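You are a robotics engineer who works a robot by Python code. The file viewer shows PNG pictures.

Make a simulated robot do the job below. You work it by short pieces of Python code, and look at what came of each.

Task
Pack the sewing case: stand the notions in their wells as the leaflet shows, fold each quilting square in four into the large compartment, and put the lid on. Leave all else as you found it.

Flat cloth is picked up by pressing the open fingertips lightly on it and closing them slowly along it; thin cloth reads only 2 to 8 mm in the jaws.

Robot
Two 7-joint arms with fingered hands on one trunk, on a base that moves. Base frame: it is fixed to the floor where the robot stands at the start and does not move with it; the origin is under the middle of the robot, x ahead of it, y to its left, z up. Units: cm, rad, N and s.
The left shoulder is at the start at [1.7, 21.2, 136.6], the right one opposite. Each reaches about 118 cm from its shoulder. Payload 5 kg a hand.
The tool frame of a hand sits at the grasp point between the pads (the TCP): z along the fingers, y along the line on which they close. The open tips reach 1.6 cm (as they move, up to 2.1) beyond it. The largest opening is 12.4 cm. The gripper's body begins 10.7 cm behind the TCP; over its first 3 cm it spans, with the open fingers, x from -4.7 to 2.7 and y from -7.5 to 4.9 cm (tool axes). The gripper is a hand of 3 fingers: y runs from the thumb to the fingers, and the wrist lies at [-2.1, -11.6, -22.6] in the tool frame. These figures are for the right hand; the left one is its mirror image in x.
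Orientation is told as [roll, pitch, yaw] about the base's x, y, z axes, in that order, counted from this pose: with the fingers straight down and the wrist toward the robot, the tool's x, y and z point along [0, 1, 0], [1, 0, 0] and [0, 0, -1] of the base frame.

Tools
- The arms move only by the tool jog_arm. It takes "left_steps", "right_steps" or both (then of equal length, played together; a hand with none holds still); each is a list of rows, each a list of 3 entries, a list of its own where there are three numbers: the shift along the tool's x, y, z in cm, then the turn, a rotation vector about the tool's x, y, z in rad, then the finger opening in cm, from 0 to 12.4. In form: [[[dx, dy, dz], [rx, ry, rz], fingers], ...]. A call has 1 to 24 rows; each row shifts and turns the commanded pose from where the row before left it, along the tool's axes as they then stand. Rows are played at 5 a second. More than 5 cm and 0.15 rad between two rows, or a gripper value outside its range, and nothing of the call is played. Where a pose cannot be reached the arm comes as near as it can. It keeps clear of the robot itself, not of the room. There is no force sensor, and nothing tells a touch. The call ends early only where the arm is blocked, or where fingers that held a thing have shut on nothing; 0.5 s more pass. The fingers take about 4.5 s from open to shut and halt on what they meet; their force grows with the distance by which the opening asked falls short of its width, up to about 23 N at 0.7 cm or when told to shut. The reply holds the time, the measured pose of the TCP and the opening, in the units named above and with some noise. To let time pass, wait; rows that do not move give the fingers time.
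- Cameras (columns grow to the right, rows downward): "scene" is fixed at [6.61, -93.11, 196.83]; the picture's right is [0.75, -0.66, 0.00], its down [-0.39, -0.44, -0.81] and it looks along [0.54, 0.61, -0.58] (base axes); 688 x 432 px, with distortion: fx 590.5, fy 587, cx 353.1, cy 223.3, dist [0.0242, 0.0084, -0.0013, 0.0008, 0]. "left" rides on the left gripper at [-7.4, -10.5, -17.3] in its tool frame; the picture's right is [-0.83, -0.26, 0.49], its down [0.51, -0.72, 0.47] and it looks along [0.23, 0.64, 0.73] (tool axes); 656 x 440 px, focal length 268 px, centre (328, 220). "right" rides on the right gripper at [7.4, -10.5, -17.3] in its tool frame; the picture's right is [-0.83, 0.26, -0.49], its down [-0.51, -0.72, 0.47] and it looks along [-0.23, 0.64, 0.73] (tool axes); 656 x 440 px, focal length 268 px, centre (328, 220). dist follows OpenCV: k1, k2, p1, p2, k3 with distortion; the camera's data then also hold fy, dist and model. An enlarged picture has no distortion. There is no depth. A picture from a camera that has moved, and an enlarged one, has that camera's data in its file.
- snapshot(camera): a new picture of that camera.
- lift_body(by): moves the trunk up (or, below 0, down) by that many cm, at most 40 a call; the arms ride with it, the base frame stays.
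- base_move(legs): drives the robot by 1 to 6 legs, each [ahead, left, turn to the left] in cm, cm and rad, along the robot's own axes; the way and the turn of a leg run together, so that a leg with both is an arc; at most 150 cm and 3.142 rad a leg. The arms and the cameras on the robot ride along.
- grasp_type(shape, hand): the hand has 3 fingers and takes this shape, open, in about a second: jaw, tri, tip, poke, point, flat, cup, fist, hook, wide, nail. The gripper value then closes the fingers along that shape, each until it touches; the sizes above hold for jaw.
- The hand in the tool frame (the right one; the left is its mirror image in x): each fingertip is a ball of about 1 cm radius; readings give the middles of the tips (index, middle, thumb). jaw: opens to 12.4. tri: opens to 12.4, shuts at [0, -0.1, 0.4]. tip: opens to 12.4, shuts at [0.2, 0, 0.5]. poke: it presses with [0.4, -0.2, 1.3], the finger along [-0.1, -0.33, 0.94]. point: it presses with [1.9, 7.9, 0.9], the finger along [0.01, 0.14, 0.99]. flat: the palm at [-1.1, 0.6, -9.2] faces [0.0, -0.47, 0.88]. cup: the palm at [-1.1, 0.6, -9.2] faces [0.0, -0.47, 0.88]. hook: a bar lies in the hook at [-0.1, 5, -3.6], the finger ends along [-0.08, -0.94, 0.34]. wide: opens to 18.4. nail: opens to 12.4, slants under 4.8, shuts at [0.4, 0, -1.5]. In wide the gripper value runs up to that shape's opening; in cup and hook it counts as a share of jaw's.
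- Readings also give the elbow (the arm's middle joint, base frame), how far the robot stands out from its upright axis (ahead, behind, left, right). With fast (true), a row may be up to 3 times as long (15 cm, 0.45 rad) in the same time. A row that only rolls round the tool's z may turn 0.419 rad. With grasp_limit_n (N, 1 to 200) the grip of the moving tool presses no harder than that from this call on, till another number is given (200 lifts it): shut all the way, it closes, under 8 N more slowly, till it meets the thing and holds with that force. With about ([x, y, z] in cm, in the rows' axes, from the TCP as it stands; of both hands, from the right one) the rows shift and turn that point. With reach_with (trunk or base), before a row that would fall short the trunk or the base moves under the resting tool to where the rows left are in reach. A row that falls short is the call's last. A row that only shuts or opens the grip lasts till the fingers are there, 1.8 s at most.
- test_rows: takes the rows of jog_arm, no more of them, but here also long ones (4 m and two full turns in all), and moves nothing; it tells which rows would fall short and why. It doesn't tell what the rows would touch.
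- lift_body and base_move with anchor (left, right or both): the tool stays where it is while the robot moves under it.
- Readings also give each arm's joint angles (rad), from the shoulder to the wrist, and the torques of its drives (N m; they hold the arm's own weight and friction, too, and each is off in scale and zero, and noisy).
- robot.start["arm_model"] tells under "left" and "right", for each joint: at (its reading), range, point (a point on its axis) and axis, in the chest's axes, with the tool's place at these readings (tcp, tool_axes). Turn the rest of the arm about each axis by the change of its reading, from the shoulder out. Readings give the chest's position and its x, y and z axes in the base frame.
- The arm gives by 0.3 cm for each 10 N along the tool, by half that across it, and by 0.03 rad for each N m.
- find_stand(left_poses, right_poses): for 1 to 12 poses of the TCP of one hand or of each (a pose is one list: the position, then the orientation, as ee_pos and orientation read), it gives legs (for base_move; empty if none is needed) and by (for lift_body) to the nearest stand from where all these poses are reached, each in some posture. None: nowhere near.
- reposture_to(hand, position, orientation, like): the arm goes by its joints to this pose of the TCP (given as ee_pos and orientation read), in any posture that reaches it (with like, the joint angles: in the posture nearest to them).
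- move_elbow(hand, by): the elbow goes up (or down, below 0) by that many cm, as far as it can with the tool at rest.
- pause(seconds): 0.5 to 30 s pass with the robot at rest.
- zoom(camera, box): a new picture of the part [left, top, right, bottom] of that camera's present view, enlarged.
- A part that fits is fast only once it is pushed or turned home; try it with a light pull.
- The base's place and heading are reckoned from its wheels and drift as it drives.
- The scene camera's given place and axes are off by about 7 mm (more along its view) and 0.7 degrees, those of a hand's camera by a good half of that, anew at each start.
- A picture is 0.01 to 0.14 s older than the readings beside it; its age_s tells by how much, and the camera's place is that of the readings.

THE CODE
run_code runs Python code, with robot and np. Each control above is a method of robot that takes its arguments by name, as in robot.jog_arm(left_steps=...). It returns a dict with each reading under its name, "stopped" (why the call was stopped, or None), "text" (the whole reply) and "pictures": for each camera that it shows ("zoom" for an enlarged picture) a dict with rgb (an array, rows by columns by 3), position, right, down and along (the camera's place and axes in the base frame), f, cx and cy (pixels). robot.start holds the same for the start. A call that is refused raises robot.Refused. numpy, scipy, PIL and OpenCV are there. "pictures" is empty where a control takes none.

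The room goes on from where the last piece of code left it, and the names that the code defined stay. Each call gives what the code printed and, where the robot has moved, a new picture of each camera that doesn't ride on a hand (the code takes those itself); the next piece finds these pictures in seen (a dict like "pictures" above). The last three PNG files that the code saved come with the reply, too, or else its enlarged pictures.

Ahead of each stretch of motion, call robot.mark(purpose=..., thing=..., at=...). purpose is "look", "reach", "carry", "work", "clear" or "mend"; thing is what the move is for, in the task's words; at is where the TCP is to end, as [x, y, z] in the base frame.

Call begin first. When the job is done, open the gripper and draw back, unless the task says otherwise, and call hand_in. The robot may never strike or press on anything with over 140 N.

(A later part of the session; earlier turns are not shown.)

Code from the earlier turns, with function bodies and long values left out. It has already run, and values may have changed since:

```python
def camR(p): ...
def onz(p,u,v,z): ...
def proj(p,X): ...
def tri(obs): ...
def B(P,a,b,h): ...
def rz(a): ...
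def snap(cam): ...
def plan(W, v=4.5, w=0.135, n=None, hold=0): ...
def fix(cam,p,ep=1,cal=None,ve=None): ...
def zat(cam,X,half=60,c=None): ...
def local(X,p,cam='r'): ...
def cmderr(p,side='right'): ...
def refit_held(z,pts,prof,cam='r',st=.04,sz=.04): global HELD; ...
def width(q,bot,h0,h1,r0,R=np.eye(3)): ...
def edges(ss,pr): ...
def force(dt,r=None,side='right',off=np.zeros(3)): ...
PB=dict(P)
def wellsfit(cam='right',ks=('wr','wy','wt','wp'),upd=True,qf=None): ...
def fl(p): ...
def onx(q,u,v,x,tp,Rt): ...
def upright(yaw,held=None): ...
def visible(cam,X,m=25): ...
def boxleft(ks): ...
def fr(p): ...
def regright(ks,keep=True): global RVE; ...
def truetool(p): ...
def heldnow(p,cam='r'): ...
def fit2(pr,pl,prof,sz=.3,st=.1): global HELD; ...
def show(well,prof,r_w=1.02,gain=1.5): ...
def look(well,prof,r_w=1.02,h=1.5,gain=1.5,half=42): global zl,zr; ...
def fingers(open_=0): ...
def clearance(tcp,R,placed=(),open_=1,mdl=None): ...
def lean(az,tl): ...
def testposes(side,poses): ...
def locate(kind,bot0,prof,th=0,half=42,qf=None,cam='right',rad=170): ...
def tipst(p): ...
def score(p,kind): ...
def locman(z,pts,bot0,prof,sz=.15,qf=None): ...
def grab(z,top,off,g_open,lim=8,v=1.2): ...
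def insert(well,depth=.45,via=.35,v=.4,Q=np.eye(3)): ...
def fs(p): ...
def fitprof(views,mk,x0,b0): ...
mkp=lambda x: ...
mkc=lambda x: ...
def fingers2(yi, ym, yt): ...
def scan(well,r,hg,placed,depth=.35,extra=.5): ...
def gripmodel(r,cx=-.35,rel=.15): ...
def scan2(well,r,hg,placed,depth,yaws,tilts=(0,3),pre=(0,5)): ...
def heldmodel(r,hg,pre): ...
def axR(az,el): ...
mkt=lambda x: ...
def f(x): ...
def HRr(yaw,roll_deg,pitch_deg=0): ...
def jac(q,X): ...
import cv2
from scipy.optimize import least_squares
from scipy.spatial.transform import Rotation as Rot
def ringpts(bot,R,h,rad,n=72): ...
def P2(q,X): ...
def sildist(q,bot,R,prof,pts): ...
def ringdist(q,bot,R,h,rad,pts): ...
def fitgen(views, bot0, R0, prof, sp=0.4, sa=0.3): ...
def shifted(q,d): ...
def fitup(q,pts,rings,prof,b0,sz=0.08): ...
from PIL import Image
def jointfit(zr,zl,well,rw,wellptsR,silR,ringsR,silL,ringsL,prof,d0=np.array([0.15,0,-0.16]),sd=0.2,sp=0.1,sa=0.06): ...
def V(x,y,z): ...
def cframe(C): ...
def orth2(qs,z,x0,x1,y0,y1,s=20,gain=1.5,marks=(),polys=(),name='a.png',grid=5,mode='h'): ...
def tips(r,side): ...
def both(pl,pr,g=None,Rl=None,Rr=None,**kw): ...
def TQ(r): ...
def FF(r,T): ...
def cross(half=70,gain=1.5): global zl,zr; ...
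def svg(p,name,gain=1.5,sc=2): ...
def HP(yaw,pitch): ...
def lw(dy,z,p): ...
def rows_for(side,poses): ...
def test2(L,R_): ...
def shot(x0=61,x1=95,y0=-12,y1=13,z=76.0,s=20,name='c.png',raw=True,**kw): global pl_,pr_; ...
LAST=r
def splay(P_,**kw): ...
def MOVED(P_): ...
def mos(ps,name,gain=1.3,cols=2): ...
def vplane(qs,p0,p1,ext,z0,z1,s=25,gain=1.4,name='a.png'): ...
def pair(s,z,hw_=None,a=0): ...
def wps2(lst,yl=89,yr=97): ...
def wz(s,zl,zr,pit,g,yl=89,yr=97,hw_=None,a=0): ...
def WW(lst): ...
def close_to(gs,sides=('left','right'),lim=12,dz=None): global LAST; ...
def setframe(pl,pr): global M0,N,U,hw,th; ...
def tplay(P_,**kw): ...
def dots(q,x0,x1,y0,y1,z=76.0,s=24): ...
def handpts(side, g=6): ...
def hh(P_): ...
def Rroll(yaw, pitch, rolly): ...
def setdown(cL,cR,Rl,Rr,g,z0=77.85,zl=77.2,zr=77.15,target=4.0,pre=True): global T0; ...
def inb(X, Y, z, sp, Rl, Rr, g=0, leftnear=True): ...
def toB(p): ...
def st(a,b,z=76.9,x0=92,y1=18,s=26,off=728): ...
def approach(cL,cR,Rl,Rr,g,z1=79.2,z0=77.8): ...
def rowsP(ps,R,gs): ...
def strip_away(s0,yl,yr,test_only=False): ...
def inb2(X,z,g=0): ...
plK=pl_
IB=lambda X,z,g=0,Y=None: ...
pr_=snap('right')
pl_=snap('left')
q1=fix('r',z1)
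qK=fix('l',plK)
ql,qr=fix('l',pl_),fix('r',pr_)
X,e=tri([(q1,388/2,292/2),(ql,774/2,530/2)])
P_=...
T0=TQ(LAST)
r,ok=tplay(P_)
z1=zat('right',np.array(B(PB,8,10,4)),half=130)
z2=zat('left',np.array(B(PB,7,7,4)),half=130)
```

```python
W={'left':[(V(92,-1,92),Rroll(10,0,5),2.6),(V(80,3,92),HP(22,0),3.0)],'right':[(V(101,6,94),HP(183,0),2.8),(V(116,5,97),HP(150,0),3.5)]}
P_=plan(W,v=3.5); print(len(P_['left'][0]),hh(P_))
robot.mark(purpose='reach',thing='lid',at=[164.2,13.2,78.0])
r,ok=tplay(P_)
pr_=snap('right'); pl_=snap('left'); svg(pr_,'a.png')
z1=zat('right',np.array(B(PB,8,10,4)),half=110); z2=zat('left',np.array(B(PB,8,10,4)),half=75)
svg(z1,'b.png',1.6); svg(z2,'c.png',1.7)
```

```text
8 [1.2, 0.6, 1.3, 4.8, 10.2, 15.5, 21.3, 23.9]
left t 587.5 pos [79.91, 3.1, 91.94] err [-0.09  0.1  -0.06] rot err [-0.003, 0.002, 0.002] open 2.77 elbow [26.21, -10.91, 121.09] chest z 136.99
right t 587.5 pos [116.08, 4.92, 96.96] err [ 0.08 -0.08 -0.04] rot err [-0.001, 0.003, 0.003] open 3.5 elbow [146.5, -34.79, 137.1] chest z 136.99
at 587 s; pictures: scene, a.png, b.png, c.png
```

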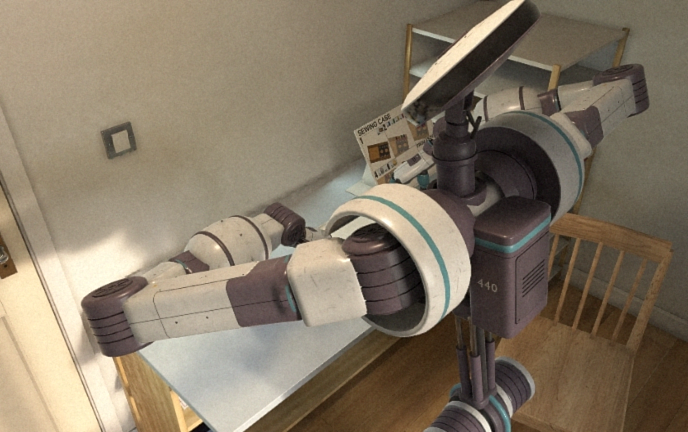

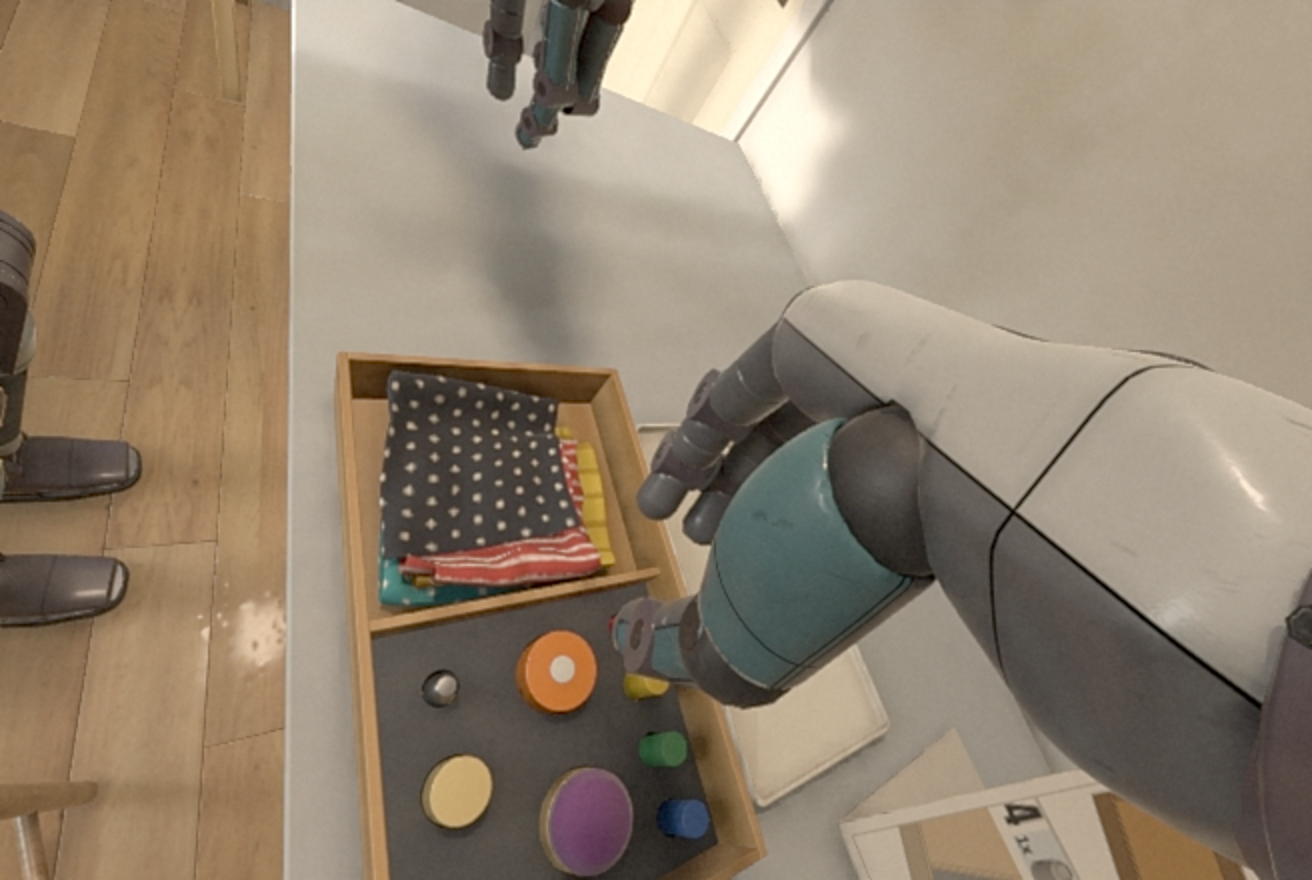

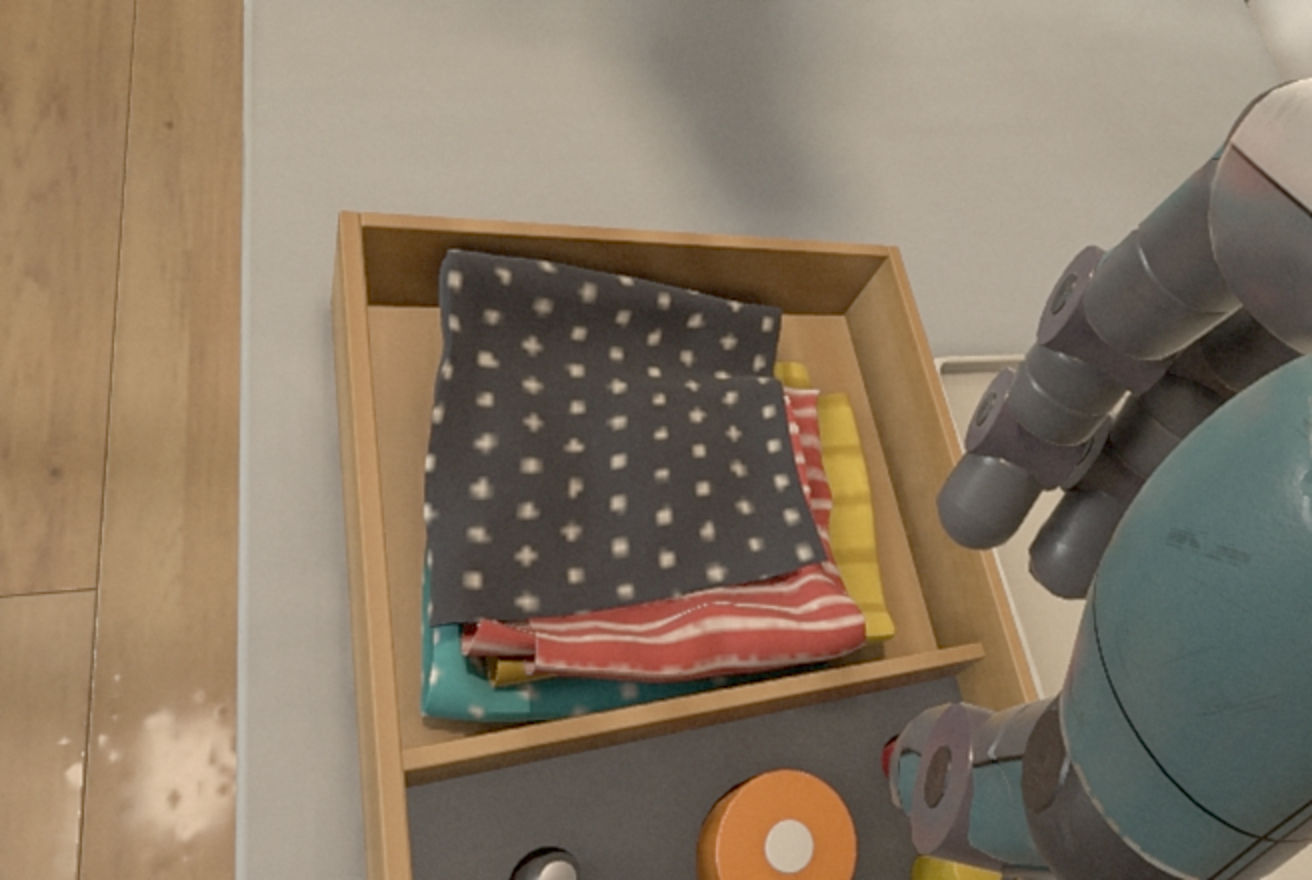

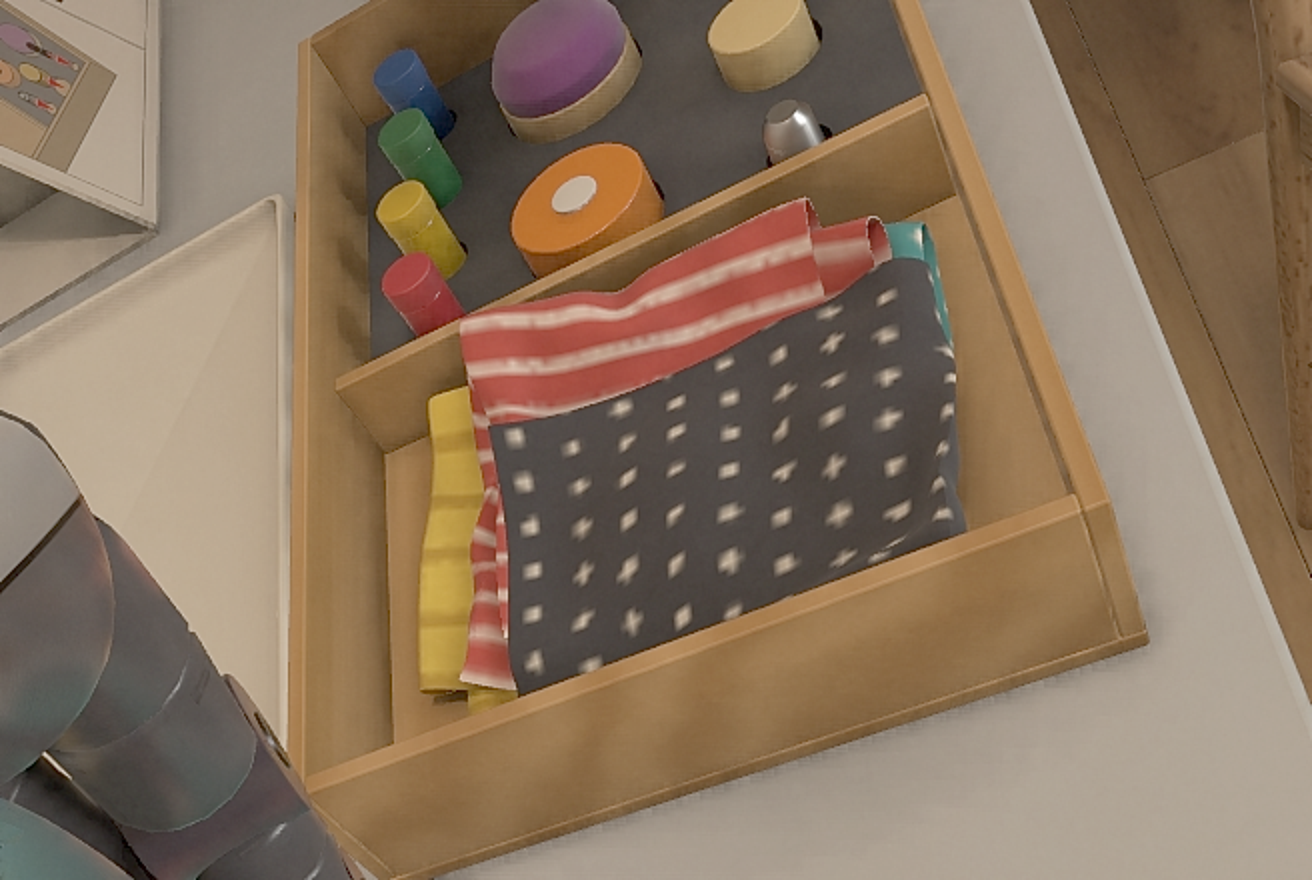

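```python
q1,q2=fix('r',z1),fix('l',z2)
def samp(q,P):
    uv=np.array(proj(q,P.reshape(-1,3))).reshape(P.shape[:2]+(2,)).astype(np.float32)
    return cv2.remap(cv2.cvtColor(np.ascontiguousarray(q['rgb']),cv2.COLOR_RGB2GRAY).astype(np.float32),uv[...,0],uv[...,1],cv2.INTER_LINEAR)
o=np.array(B(PB,0,0,0)); ex=np.array(B(PB,1,0,0))-o; ey=np.array(B(PB,0,1,0))-o
for Yc in (14,11.5,9,6.5,4.5):
    row=[]
    for Xc in (5,7.5,10,12,14.5):
        a,b=np.meshgrid(np.arange(-1.4,1.41,0.07),np.arange(-1.4,1.41,0.07)); best=(-1,0)
        for z_ in np.arange(78.6,82.2,0.05):
            P=o+ex*(Xc+a)[...,None]+ey*(Yc+b)[...,None]; P[...,2]=z_
            i1=cv2.GaussianBlur(samp(q1,P),(0,0),1.5); i2=cv2.GaussianBlur(samp(q2,P),(0,0),1.5)
            c=np.corrcoef(i1.ravel(),i2.ravel())[0,1]
            if c>best[0]: best=(c,z_)
        row.append('%.1f(%.2f)'%(best[1],best[0]))
    print(Yc,row)
for nm,a,b in [('black hem far',(826,560),(490,425)),('red outer near',(536,675),(808,199)),('rim FL',(340,212),(1110,503)),('div far',(983,650),(337,385)),('rim BL',(898,247),(300,790))]:
    X,e=tri([(q1,a[0]/2,a[1]/2),(q2,b[0]/2,b[1]/2)]); print(nm,np.round(toB(X),2),e)
print(PB)
```

```text
14 ['81.7(0.69)', '82.0(0.69)', '80.1(0.43)', '80.2(0.18)', '78.6(0.33)']
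11.5 ['78.6(-0.04)', '82.0(0.01)', '79.8(0.30)', '80.2(0.37)', '79.5(0.45)']
9 ['79.0(-0.09)', '82.2(-0.01)', '81.5(0.30)', '80.6(0.24)', '79.0(0.76)']
6.5 ['79.2(-0.01)', '82.2(-0.05)', '81.8(0.10)', '80.9(0.17)', '79.0(0.71)']
4.5 ['78.6(0.15)', '82.2(0.06)', '81.4(0.26)', '79.4(0.18)', '78.9(0.38)']
black hem far [12.8 15.7 78.7] [0.2, 0.2]
red outer near [15.5  4.9 79.4] [0.16, 0.16]
rim FL [-0.3  0.3 81. ] [0.2, 0.2]
div far [17.3 21.  79.1] [0.24, 0.24]
rim BL [-0.2 21.2 81. ] [0.48, 0.48]
{'zt': np.float64(75.69925009038516), 'bx': np.float64(96.71500991219517), 'by': np.float64(-6.758559717784576), 'ba': np.float64(0.10587107622979602), 'L': np.float64(35.94153025120379), 'W': np.float64(20.925504210001563), 'H': np.float64(5.590755122312142), 'zf': np.float64(1.420749909614834), 'fl': np.float64(0.6532330223017316), 't': np.float64(0.5230915178928461), 'dx': np.float64(17.24087645163228), 'dh': np.float64(3.9634428371347648), 'w_sy': np.float64(17.353376552794966), 'w_bx': np.float64(32.90503646575268), 'w_p': np.float64(4.120590435107097), 'w_my': np.float64(11.517057555603074), 'w_px': np.float64(30.796661810704), 'w_tx': np.float64(22.34894417210613), 'w_fy': np.float64(4.513094257077406), 'w_nx': np.float64(32.39401776817117), 'w_wx': np.float64(26.850906506772873), 'w_hx': np.float64(21.48281089503857)}
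at 587 s; pictures: none, as the robot has not moved
```

```python
cols={'near':([(473,580),(478,534),(481,488),(485,441),(485,399),(488,359),(492,317)],[(887,296),(888,334),(888,377),(888,418),(895,466),(900,511),(888,552)]),
'c2':([(527,603),(526,554),(528,510),(530,466),(532,422),(532,382),(532,346)],[(828,313),(832,342),(833,380),(832,414),(833,466),(838,513),(843,558)]),
'c4':([(625,591),(620,547),(618,503),(618,460),(618,422),(617,386),(616,354)],[(724,364),(729,398),(730,433),(728,470),(730,512),(731,560),(733,610)]),
'far':([(805,552),(793,517),(783,482),(775,447),(768,411),(763,380)],[(515,436),(522,482),(530,526),(532,570),(532,614),(534,662)])}
for k,(A_,B_) in cols.items():
    print(k,[np.round(toB(tri([(q1,a[0]/2,a[1]/2),(q2,b[0]/2,b[1]/2)])[0]),1).tolist() for a,b in zip(A_,B_)])
for nm,uv in [('fold near',(447,250)),('fold far',(780,310)),('fold mid',(620,275))]:
    print(nm,[np.round(toB(onz(q1,uv[0]/2,uv[1]/2,z_)),1).tolist() for z_ in (78.5,79.5,80.5)])
```

```text
near [[11.8, 3.6, 78.1], [10.3, 3.9, 78.2], [8.6, 4.1, 78.2], [7.0, 4.4, 78.5], [5.4, 4.6, 78.4], [3.8, 4.8, 78.5], [2.3, 5.1, 78.9]]
c2 [[12.6, 5.3, 77.6], [11.0, 5.3, 78.0], [9.5, 5.5, 78.1], [8.0, 5.7, 78.4], [6.3, 6.0, 78.3], [4.7, 6.2, 78.3], [3.2, 6.4, 78.3]]
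c4 [[12.6, 8.5, 77.4], [11.0, 8.5, 77.6], [9.4, 8.6, 77.8], [7.8, 8.8, 78.0], [6.3, 9.0, 78.1], [4.7, 9.3, 78.0], [3.2, 9.5, 77.8]]
far [[12.2, 15.0, 78.4], [10.7, 15.1, 78.0], [9.1, 15.1, 77.7], [7.4, 15.2, 77.6], [5.8, 15.3, 77.6], [4.3, 15.5, 77.4]]
fold near [[-0.8, 4.1, 78.5], [-0.1, 3.9, 79.5], [0.6, 3.7, 80.5]]
fold far [[1.4, 16.7, 78.5], [2.1, 16.2, 79.5], [2.7, 15.6, 80.5]]
fold mid [[-0.0, 10.2, 78.5], [0.7, 9.9, 79.5], [1.4, 9.5, 80.5]]
at 587 s; pictures: none, as the robot has not moved
```

```python
RK=HP(100,0)
P_=plan({'right':[(V(140,5,95),HP(122,0),4.2),(V(160.5,9.5,88),RK,5.0)]},v=4.2)
print(len(P_['right'][0]))
t=robot.test_rows(right_steps=rows_for('right',[(V(140,5,95),HP(122,0),4.2),(V(160.5,9.5,88),RK,5.0),(V(164.2,13.2,81),RK,5),(V(164.2,13.2,78),RK,5),(V(164.2,13.2,86),RK,0),(V(113.5,5.5,86),HP(90,0),0),(V(113.5,5.5,83),HP(90,0),0)])); print(t['text'])
pl_=snap('left'); z2=zat('left',V(170,12,85),half=70); svg(z2,'a.png',1.6)
```

```text
13
every row is in reach
right fingertips at the last pose, as now bent (base frame): [[112.7, 8.0, 82.5], [115.1, 8.1, 82.5], [113.6, 2.6, 82.7]]
at 587 s; pictures: scene, a.png
```

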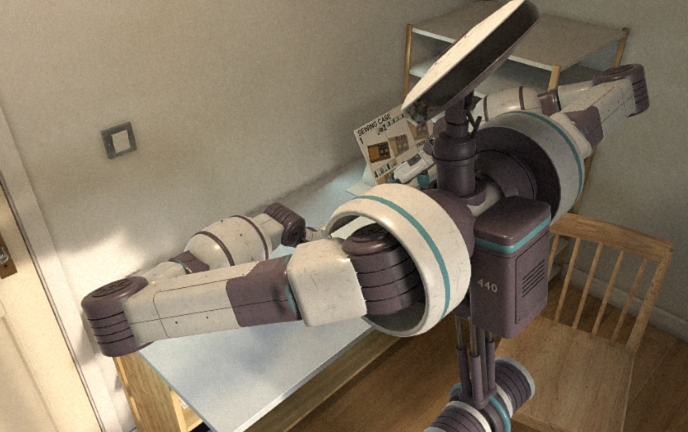

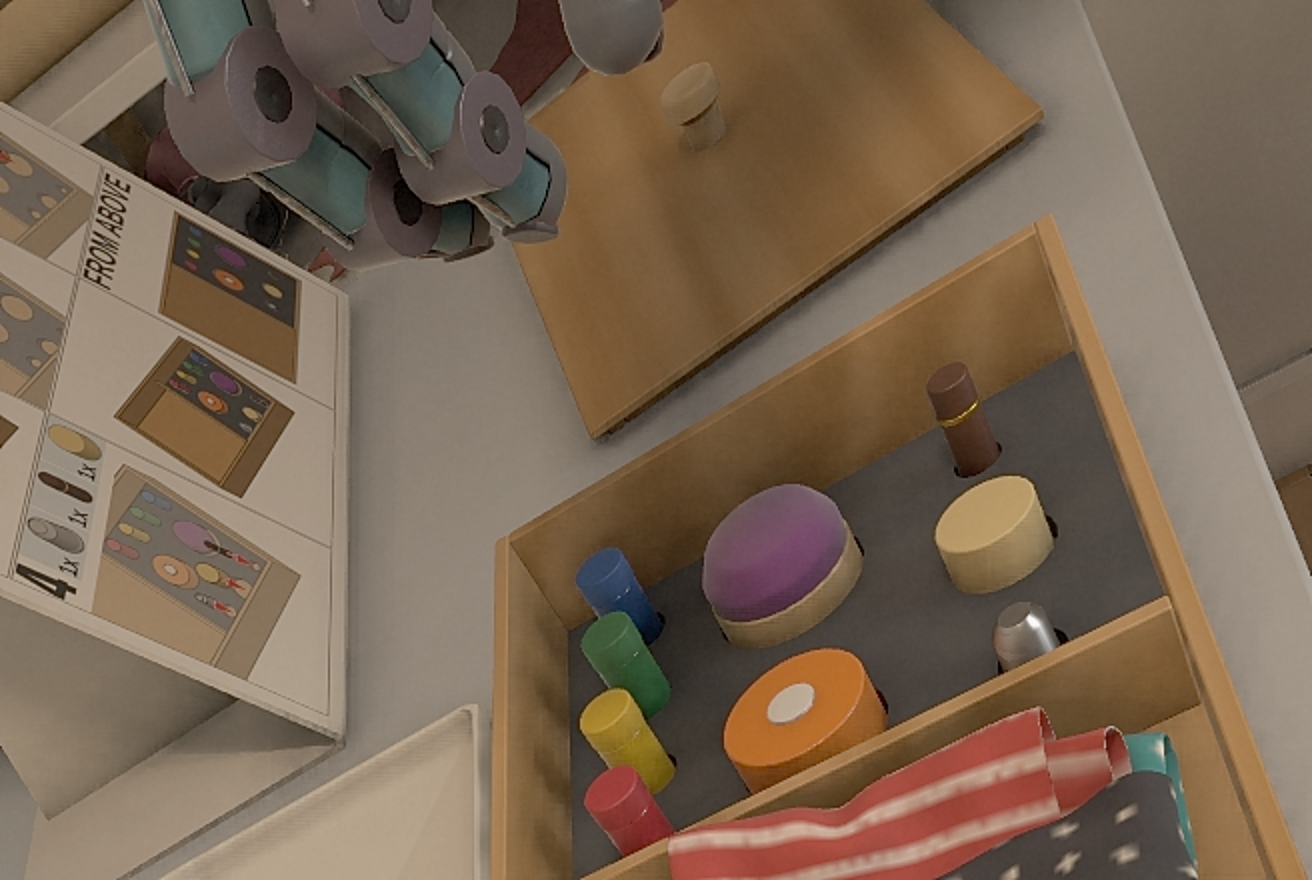

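```python
r,ok=splay(P_)
pr_=snap('right'); svg(pr_,'a.png'); prH=pr_
zk=zat('right',V(164.2,13.2,77.8),half=38); svg(zk,'b.png',1.3)
zk2=zat('left',V(164.2,13.2,77.8),half=37); svg(zk2,'c.png',1.5)
```

```text
right t 590.5 pos [160.57, 9.42, 87.86] err [ 0.07 -0.08 -0.14] rot err [-0.003, 0.004, -0.0] open 5.0 elbow [146.33, -33.9, 134.5] chest z 136.92
at 590 s; pictures: scene, a.png, b.png, c.png
```

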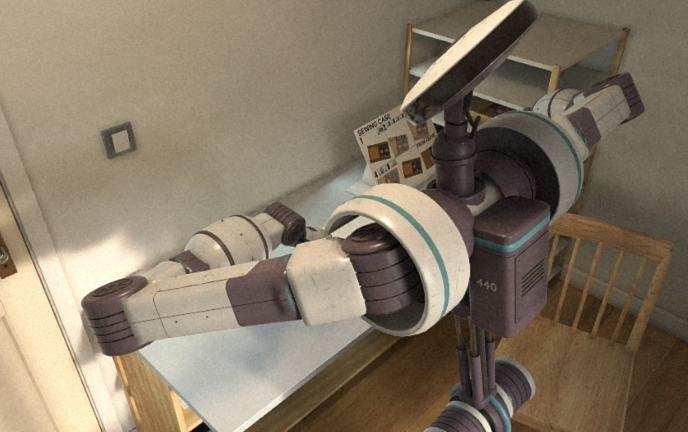

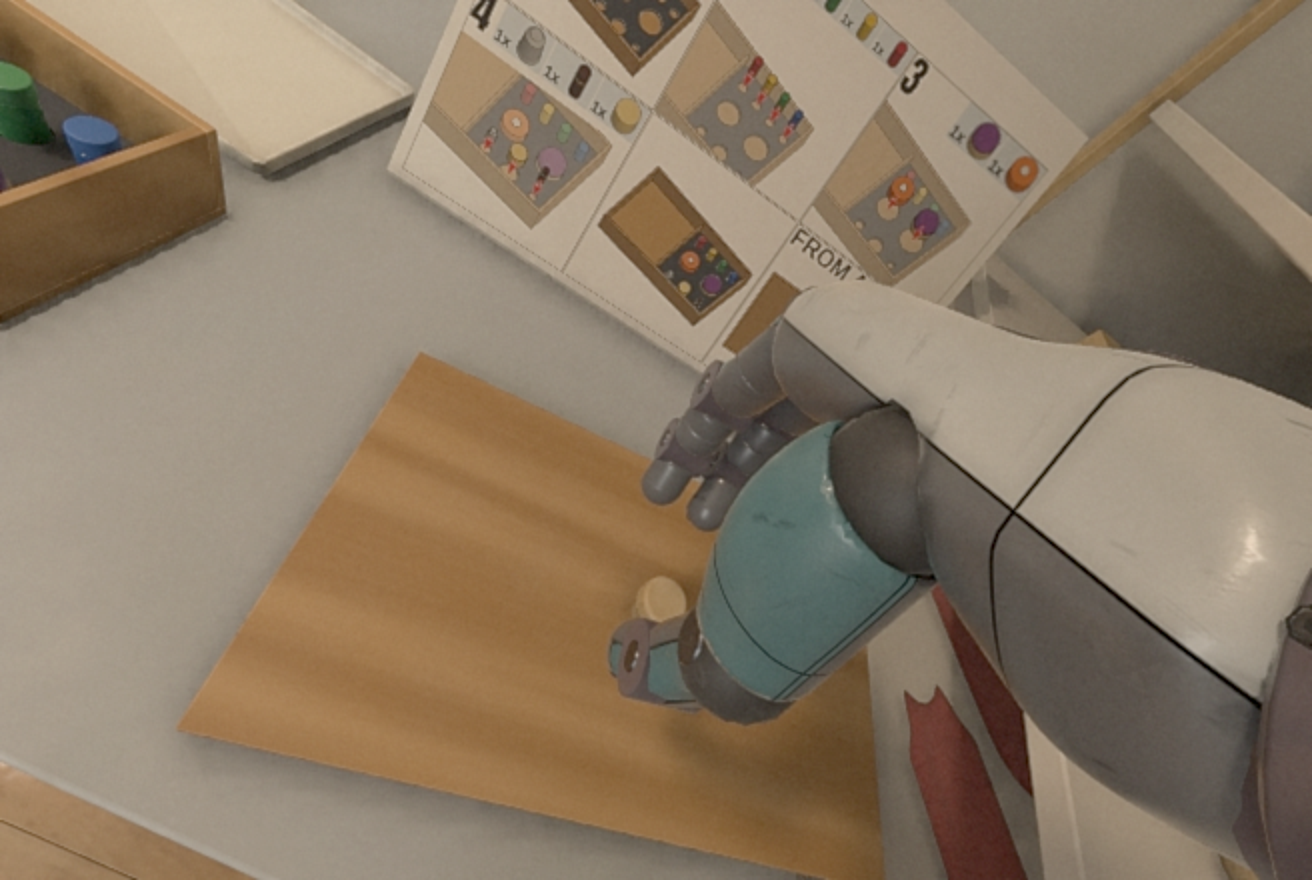

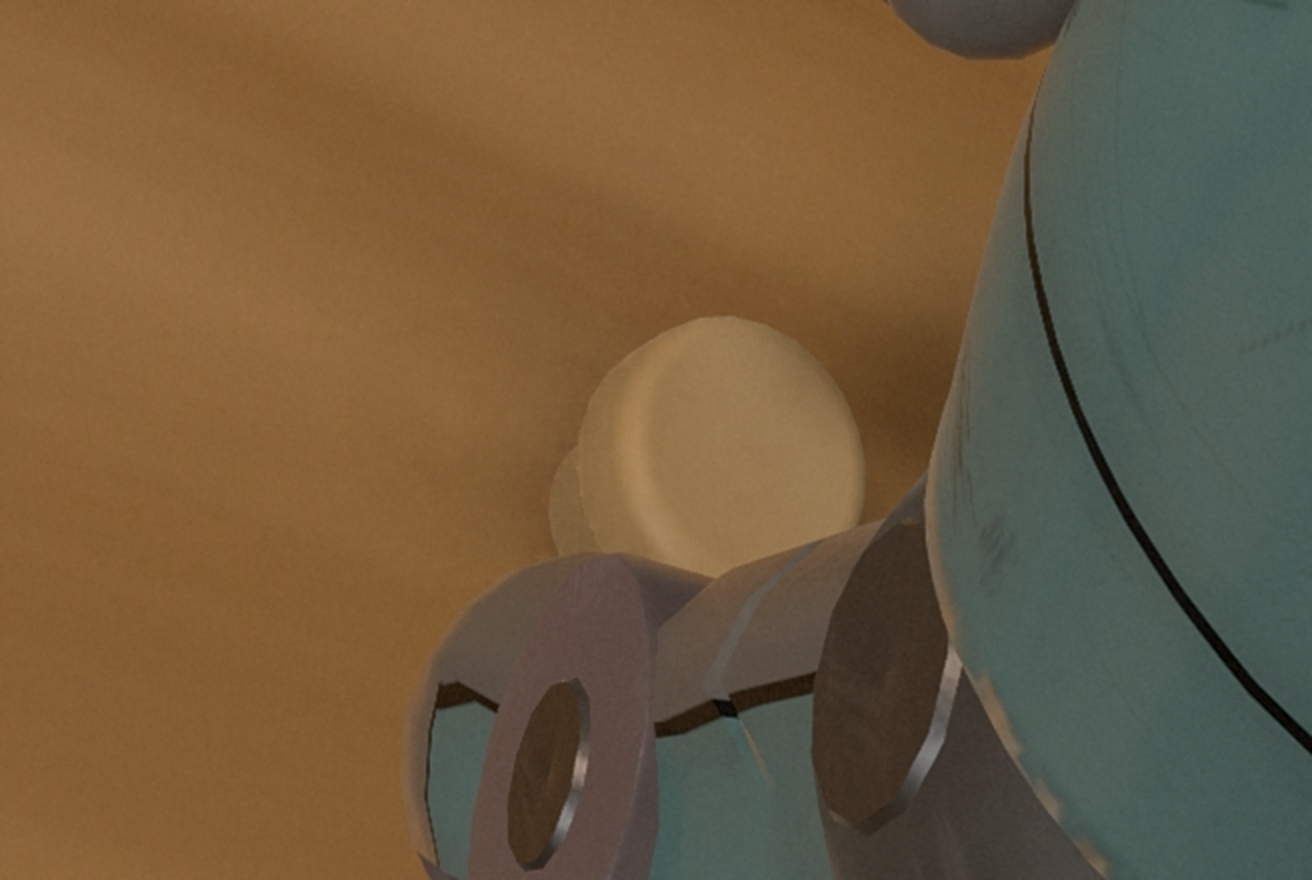

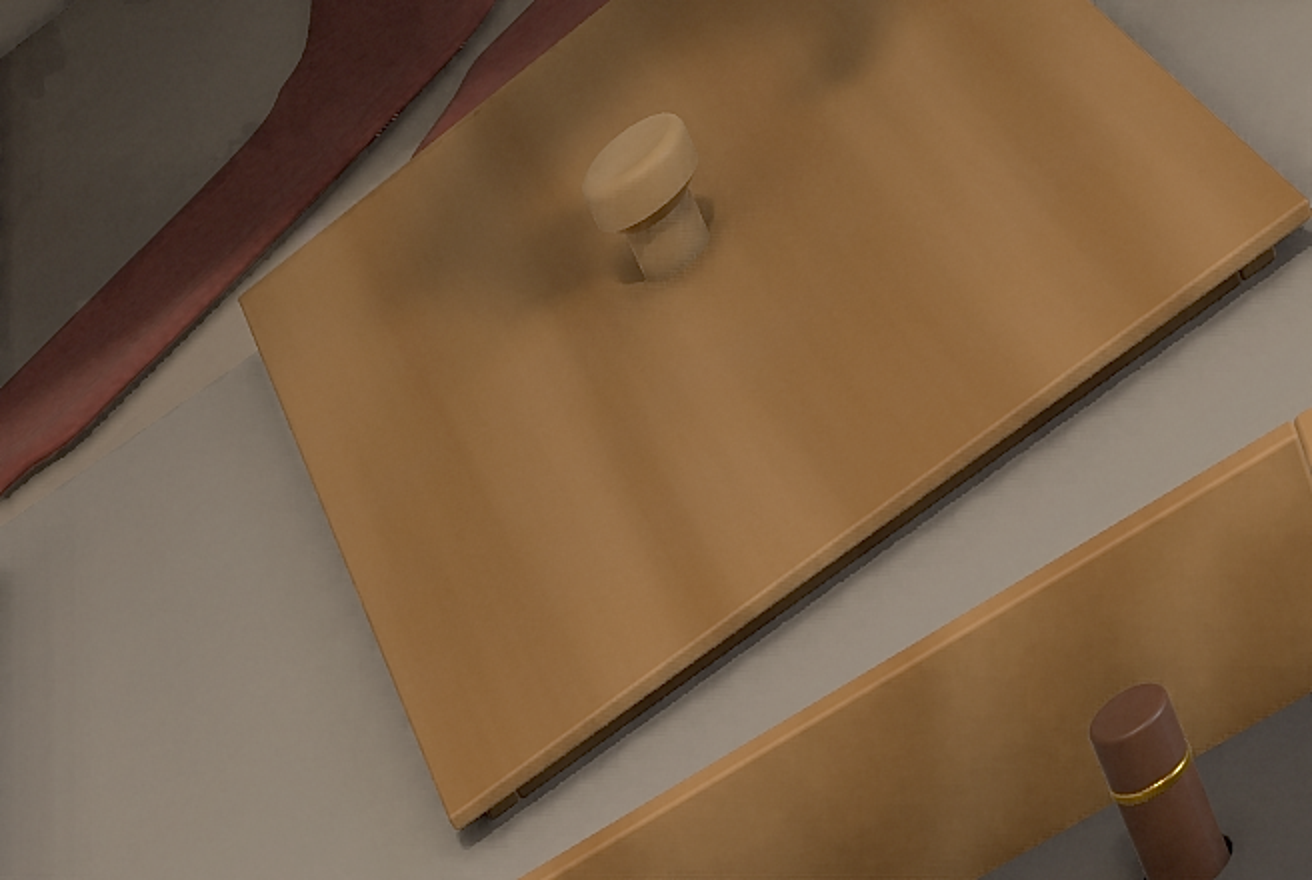

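```python
from scipy.ndimage import map_coordinates, gaussian_filter
def edgepts(q,A,Bp,n=40,half=8,mask=None,sig=1.0,sign=None,minc=6):
    # strongest colour edge along normals of the projected segment A-B (3D); returns pixel points
    im=q['rgb'].astype(float); im=np.stack([gaussian_filter(im[...,c],sig) for c in range(3)],-1)
    ts=np.linspace(0,1,n); P=np.array(A)[None]*(1-ts[:,None])+np.array(Bp)[None]*ts[:,None]
    uv=proj(q,P); uv2=proj(q,P+(np.array(Bp)-np.array(A))*1e-3); out=[]
    H,W_=im.shape[:2]; s=np.arange(-half,half+.01,0.25)
    for p,p2 in zip(uv,uv2):
        if not(half+2<p[0]<W_-half-2 and half+2<p[1]<H-half-2): continue
        if mask is not None and not mask(p): continue
        d=(p2-p)/np.linalg.norm(p2-p); nn=np.array([-d[1],d[0]])
        prof=np.mean([np.stack([map_coordinates(im[...,c],[p[1]+nn[1]*s+d[1]*k-0.5,p[0]+nn[0]*s+d[0]*k-0.5],order=1) for c in range(3)],-1) for k in (-2,0,2)],0)
        gr=np.gradient(prof,0.25,axis=0); gm=np.linalg.norm(gr,axis=1) if sign is None else gr@np.array(sign)
        i=int(np.argmax(gm))
        if i<2 or i>len(s)-3 or gm[i]<minc*0.3: continue
        w=np.maximum(gm[max(i-4,0):i+5]-0.6*gm[i],0); out.append(p+nn*np.sum(w*s[max(i-4,0):i+5])/w.sum())
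    return np.array(out)
def linedist(q,A,Bp,pts):
    o=np.array(q['position']); nrm=np.cross(np.array(A)-o,np.array(Bp)-o); nrm/=np.linalg.norm(nrm)
    Rq=camR(q); c=np.stack([(pts[:,0]-q['cx'])/q['f'],(pts[:,1]-q['cy'])/q['f'],np.ones(len(pts))],1); nc=Rq.T@nrm
    return (c@nc)/np.linalg.norm(nc[:2])*q['f']
Ll,Wl=PB['L'],PB['W']
def lidc(x,Ll=Ll,Wl=Wl,dz=0):
    R=Rot.from_euler('xyz',[x[4],x[5],x[3]]).as_matrix() if len(x)>4 else rz(x[3])
    return {k:np.array(x[:3])+R@V(a*Ll/2,b*Wl/2,dz) for k,(a,b) in {'FL':(-1,-1),'FR':(1,-1),'BR':(1,1),'BL':(-1,1)}.items()}
q=fix('r',prH)
for nm,uv in [('BL',(421,352)),('FL',(179,729)),('f',(828,880)),('r1',(868,650)),('r2',(884,880))]: print(nm,onz(q,uv[0]/2,uv[1]/2,76.5).round(2))
```

```text
BL [144.31  18.08  76.5 ]
FL [150.15  -2.13  76.5 ]
f [180.92   6.62  76.5 ]
r1 [181.44  21.25  76.5 ]
r2 [184.93   8.38  76.5 ]
at 590 s; pictures: none, as the robot has not moved
```

```python
ang=np.radians(16.0); x0=np.r_[V(150.15,-2.13,76.5)+rz(ang)@V(Ll/2,Wl/2,0),ang]
C=lidc(x0)
lerp=lambda a,b,t:a+(b-a)*t
E={'left':('FL','BL',0.03,0.97),'front':('FL','FR',0.02,0.85),'back':('BL','BR',0.02,0.38),'right':('FR','BR',0.05,0.55)}
pts={k:edgepts(q,lerp(C[a],C[b],t0),lerp(C[a],C[b],t1),n=40,half=7,sign=None) for k,(a,b,t0,t1) in E.items()}
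print({k:len(v) for k,v in pts.items()})
def f(x):
    C=lidc(x[:4],Ll,x[4]); return np.concatenate([linedist(q,C[E[k][0]],C[E[k][1]],pts[k]) for k in pts if len(pts[k])])
s=least_squares(f,np.r_[x0,Wl],loss='soft_l1',f_scale=0.3); print(s.x.round(3),np.degrees(s.x[3]),np.abs(s.fun).mean().round(2))
def f2(x):
    C=lidc([x[0],x[1],76.5,x[2]],x[3],x[4]); return np.concatenate([linedist(q,C[E[k][0]],C[E[k][1]],pts[k]) for k in pts if len(pts[k])])
s2=least_squares(f2,np.r_[x0[:2],ang,Ll,Wl],loss='soft_l1',f_scale=0.3); print('z fixed',s2.x.round(3),np.degrees(s2.x[2]),np.abs(s2.fun).mean().round(2))
XL=s.x[:4].copy()
qk=fix('r',zk); im=np.array(Image.open('b.png')).copy()
for h,rad in [(0,0.85),(1.55,1.3),(2.35,1.3),(2.5,1.1)]:
    a=np.linspace(0,2*np.pi,60); P=XL[:3]+np.stack([rad*np.cos(a),rad*np.sin(a),np.full(60,h)],1)
    cv2.polylines(im,[(proj(qk,P)*2).astype(np.int32)],True,(0,255,255),1)
Image.fromarray(im).save('a.png')
```

```text
{'left': 40, 'front': 35, 'back': 40, 'right': 39}
[164.55  12.74  77.     0.28  20.8 ] 15.970217895536278 0.14
z fixed [164.72  13.     0.28  36.58  21.16] 15.970217892458452 0.14
at 590 s; pictures: a.png
```

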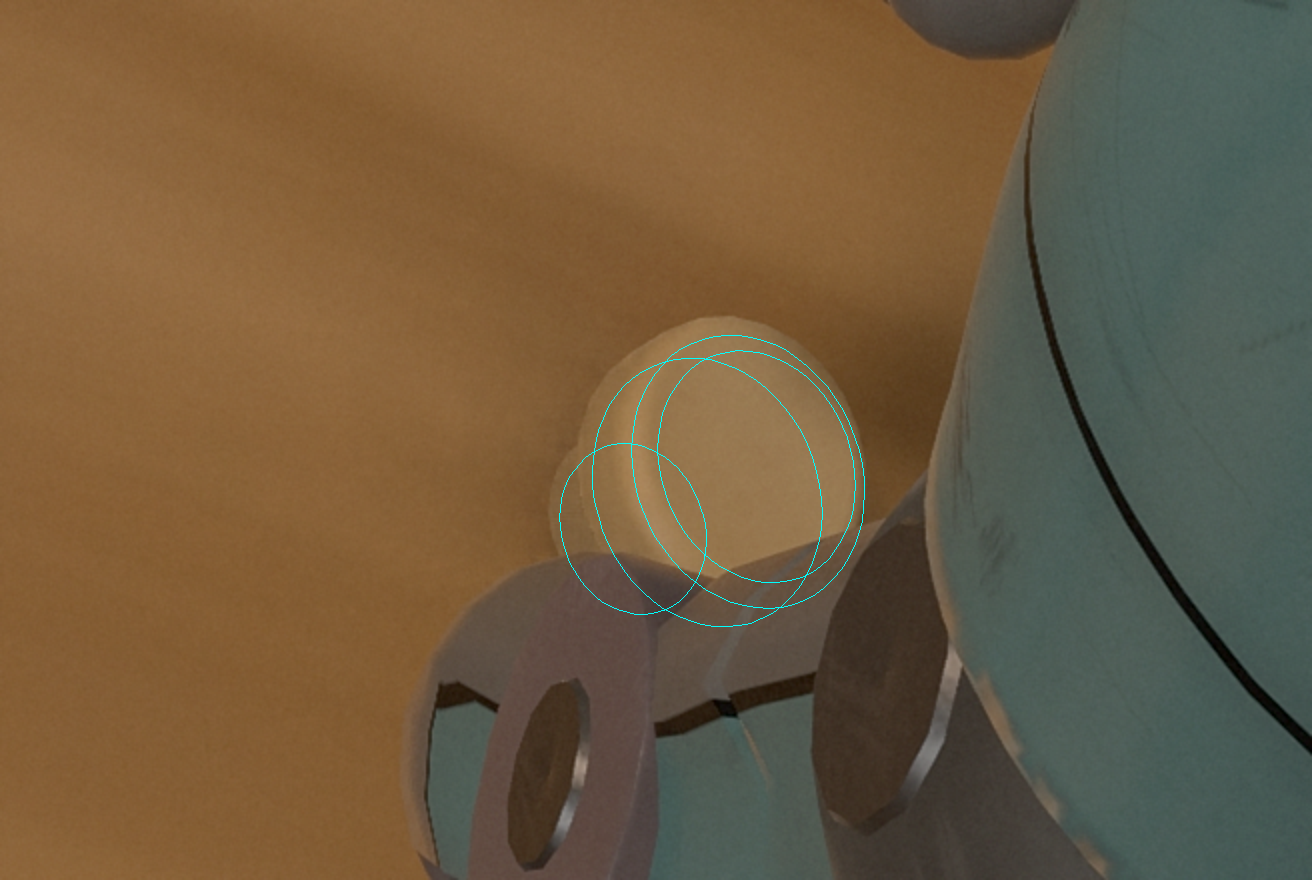

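```python
cK=V(164.23,12.75,0)
r,ok=tplay(plan({'right':[(cK+V(-0.4,-0.4,84.0),RK,4.8),(cK+V(0,0,81.4),RK,4.8)]},v=[2.2,1.3]))
print(r['right_fingertips'])
pr_=snap('right'); svg(pr_,'b.png'); q=fix('r',pr_); prH2=pr_
C=lidc(XL); E={'left':('FL','BL',0.03,0.97),'front':('FL','FR',0.02,0.6),'back':('BL','BR',0.02,0.42)}
pts={k:edgepts(q,lerp(C[a],C[b],t0),lerp(C[a],C[b],t1),n=40,half=9,sign=None) for k,(a,b,t0,t1) in E.items()}
def f(x):
    C=lidc(x,Ll,20.85); return np.concatenate([linedist(q,C[E[k][0]],C[E[k][1]],pts[k]) for k in pts if len(pts[k])])
s=least_squares(f,XL,loss='soft_l1',f_scale=0.3); print({k:len(v) for k,v in pts.items()},s.x.round(3),np.degrees(s.x[3]),np.abs(s.fun).mean().round(2)); XL2=s.x.copy()
zk=zat('right',V(164.4,12.9,78.3),half=45); svg(zk,'a.png',1.3)
qk=fix('r',zk); im=np.array(Image.open('a.png')).copy()
for h,rad in [(0,0.9),(1.5,1.4),(2.35,1.4)]:
    a=np.linspace(0,2*np.pi,60); P=XL2[:3]+np.stack([rad*np.cos(a),rad*np.sin(a),np.full(60,h)],1)
    cv2.polylines(im,[(proj(qk,P)*2).astype(np.int32)],True,(0,255,255),1)
Image.fromarray(im).save('a.png')
zk2=zat('left',V(164.2,13.2,79),half=37); svg(zk2,'c.png',1.5)
```

```text
right t 592.1 pos [164.26, 12.6, 81.13] err [ 0.03 -0.15 -0.27] rot err [-0.002, 0.002, -0.0] open 4.9 elbow [143.79, -27.71, 125.99] chest z 136.99
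[[0.89, 3.28, 0.5], [-1.58, 3.38, 0.49], [0.02, -3.52, 0.34]]
{'left': 32, 'front': 16, 'back': 40} [164.51  12.7   76.77   0.28] 15.867631808081768 0.13
at 592 s; pictures: scene, b.png, a.png, c.png
```

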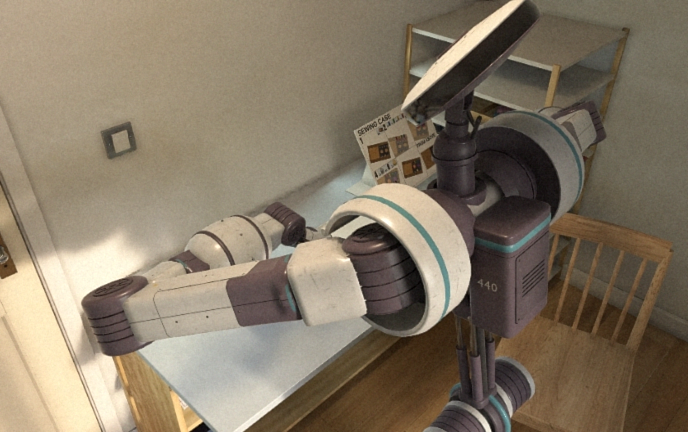

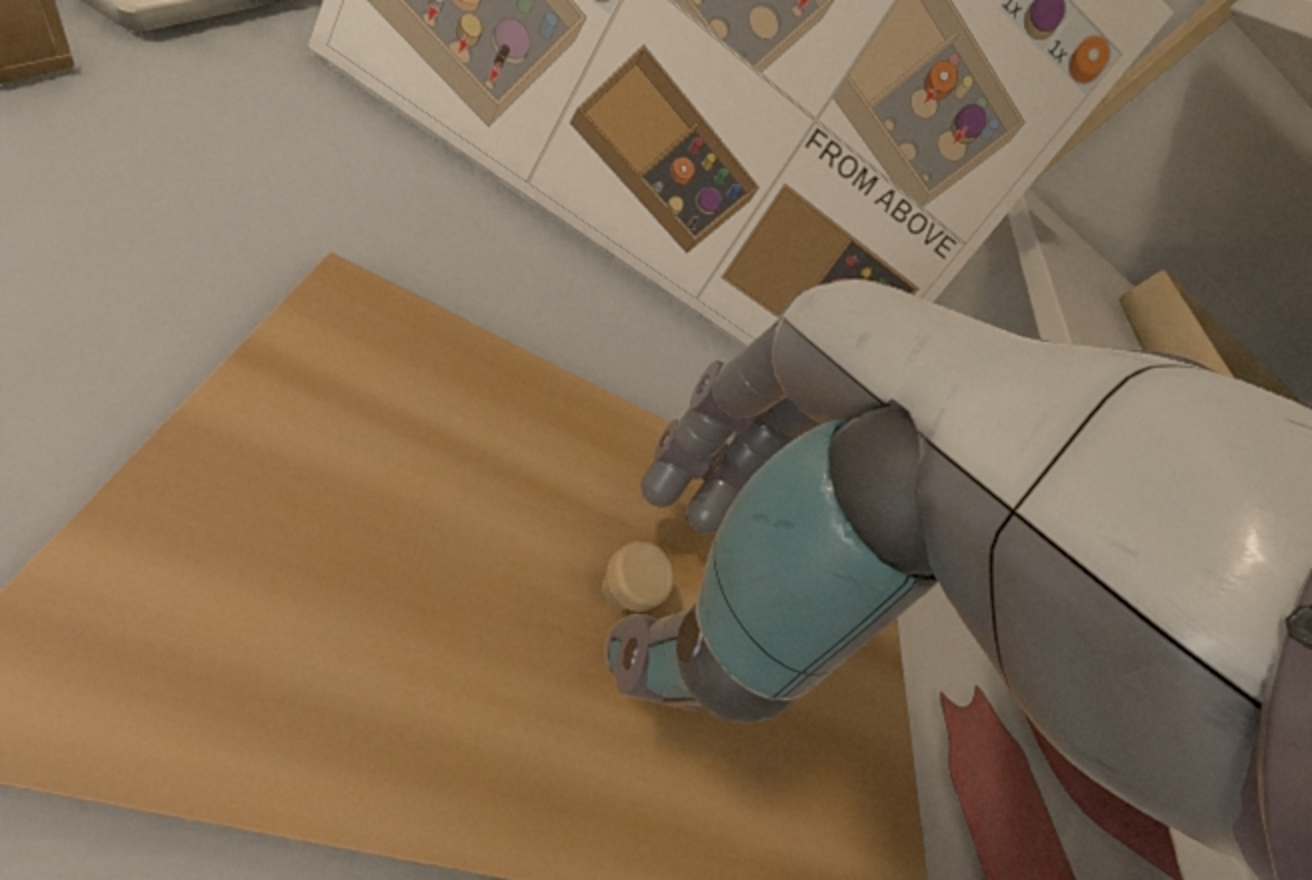

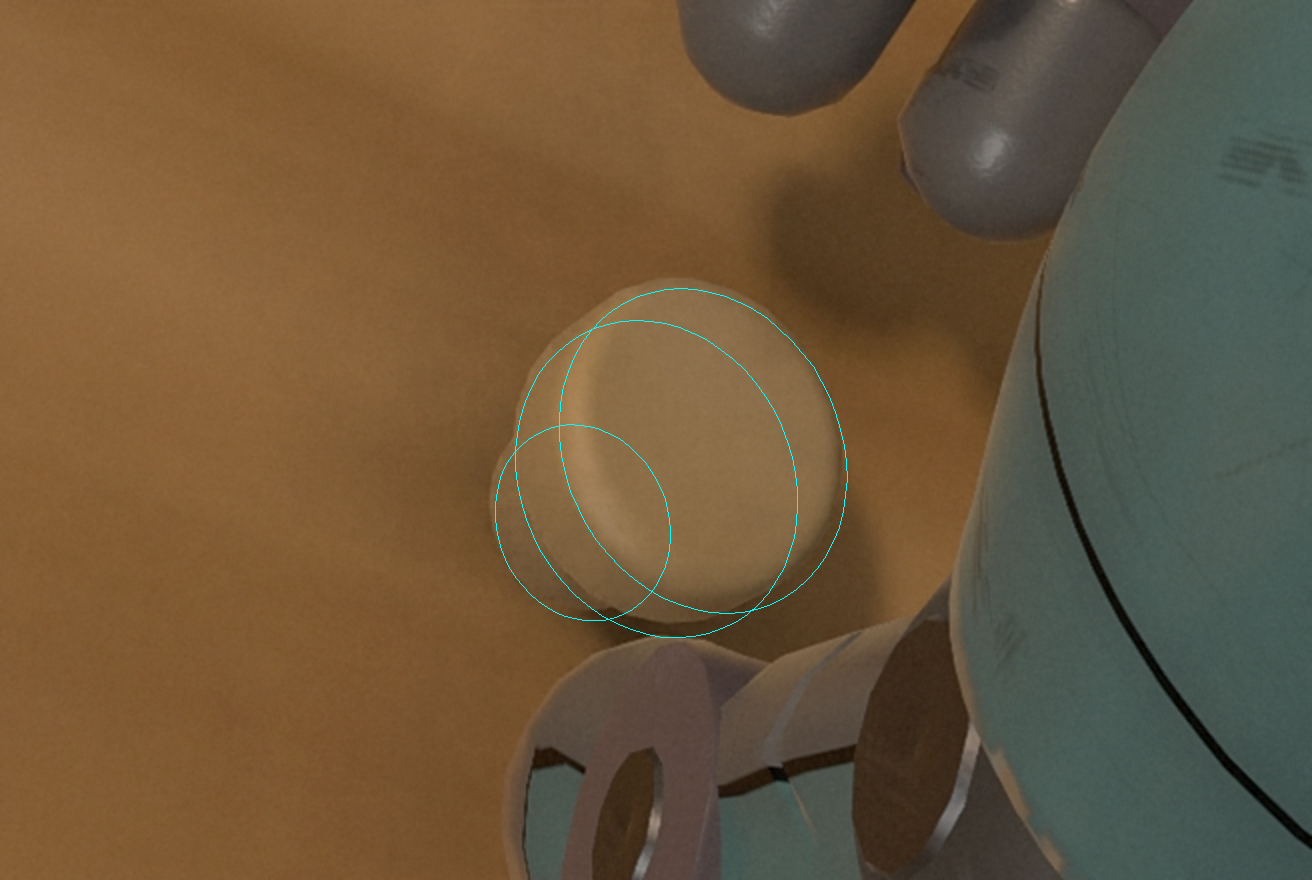

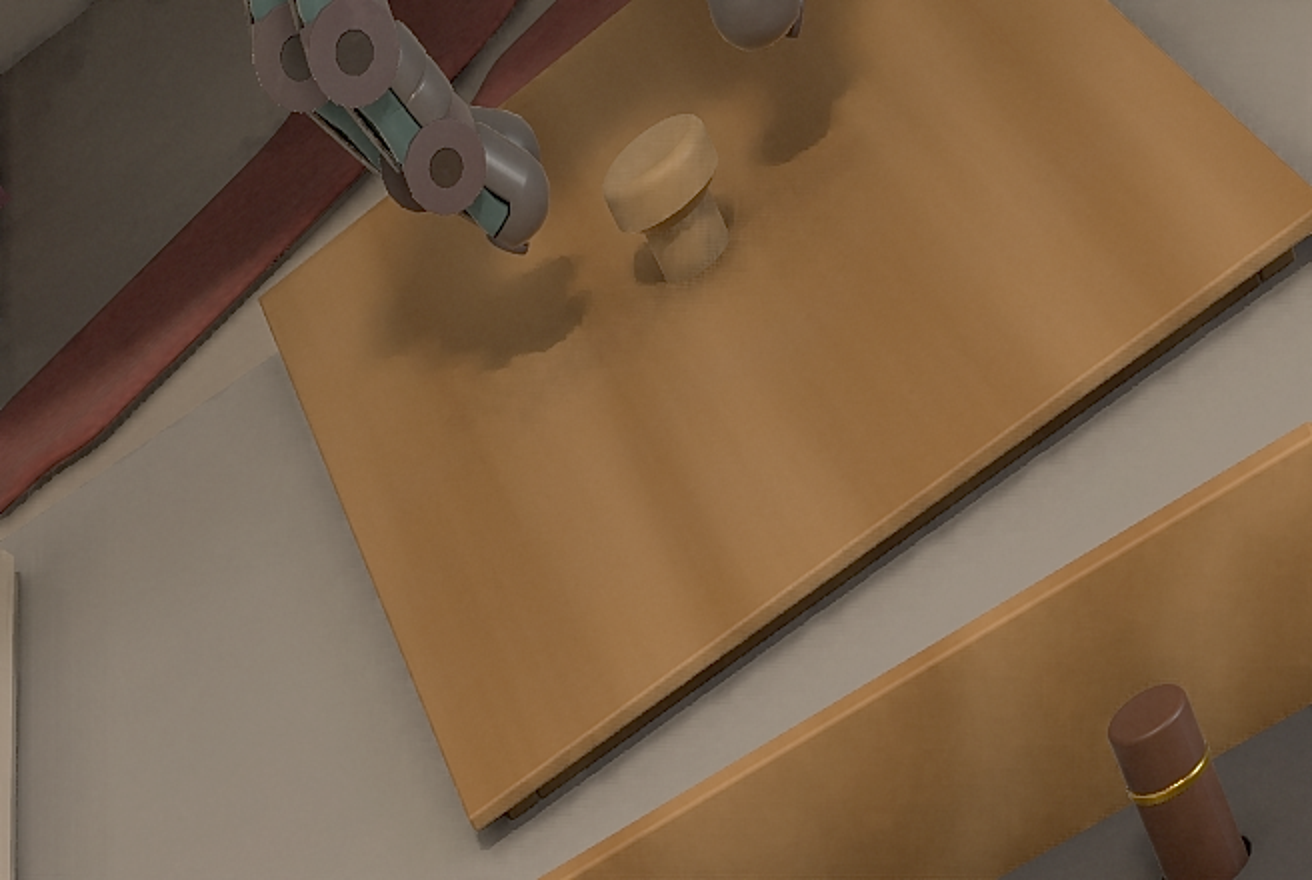

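```python
r,ok=splay(plan({'right':[(cK+V(0,0,79.2),RK,4.6),(cK+V(0,0,78.7),RK,4.0)]},v=[1.0,0.4]))
T0=TQ(LAST)
r=close_to([3.2,0,0],sides=('right',),lim=16)
print(FF(r,T0))
pr_=snap('right'); svg(pr_,'b.png')
zk=zat('right',V(164.4,12.9,78.3),half=50); svg(zk,'a.png',1.3)
zk2=zat('left',V(164.2,13.2,79),half=37); svg(zk2,'c.png',1.5)
```

```text
right t 593.6 pos [164.26, 12.66, 78.55] err [ 0.03 -0.09 -0.15] rot err [-0.002, -0.0, -0.0] open 4.08 elbow [142.72, -27.31, 122.68] chest z 137.06
right t 595.5 open 2.58 [[0.7, 2.05, 0.34], [-1.65, 2.05, 0.25], [-0.08, -1.8, 0.18]] [164.27, 12.65, 78.49] None
{'left': array([-0.9, -0.3,  1.2]), 'right': array([ 0.2, -1.1,  1.3])}
at 596 s; pictures: scene, b.png, a.png, c.png
```

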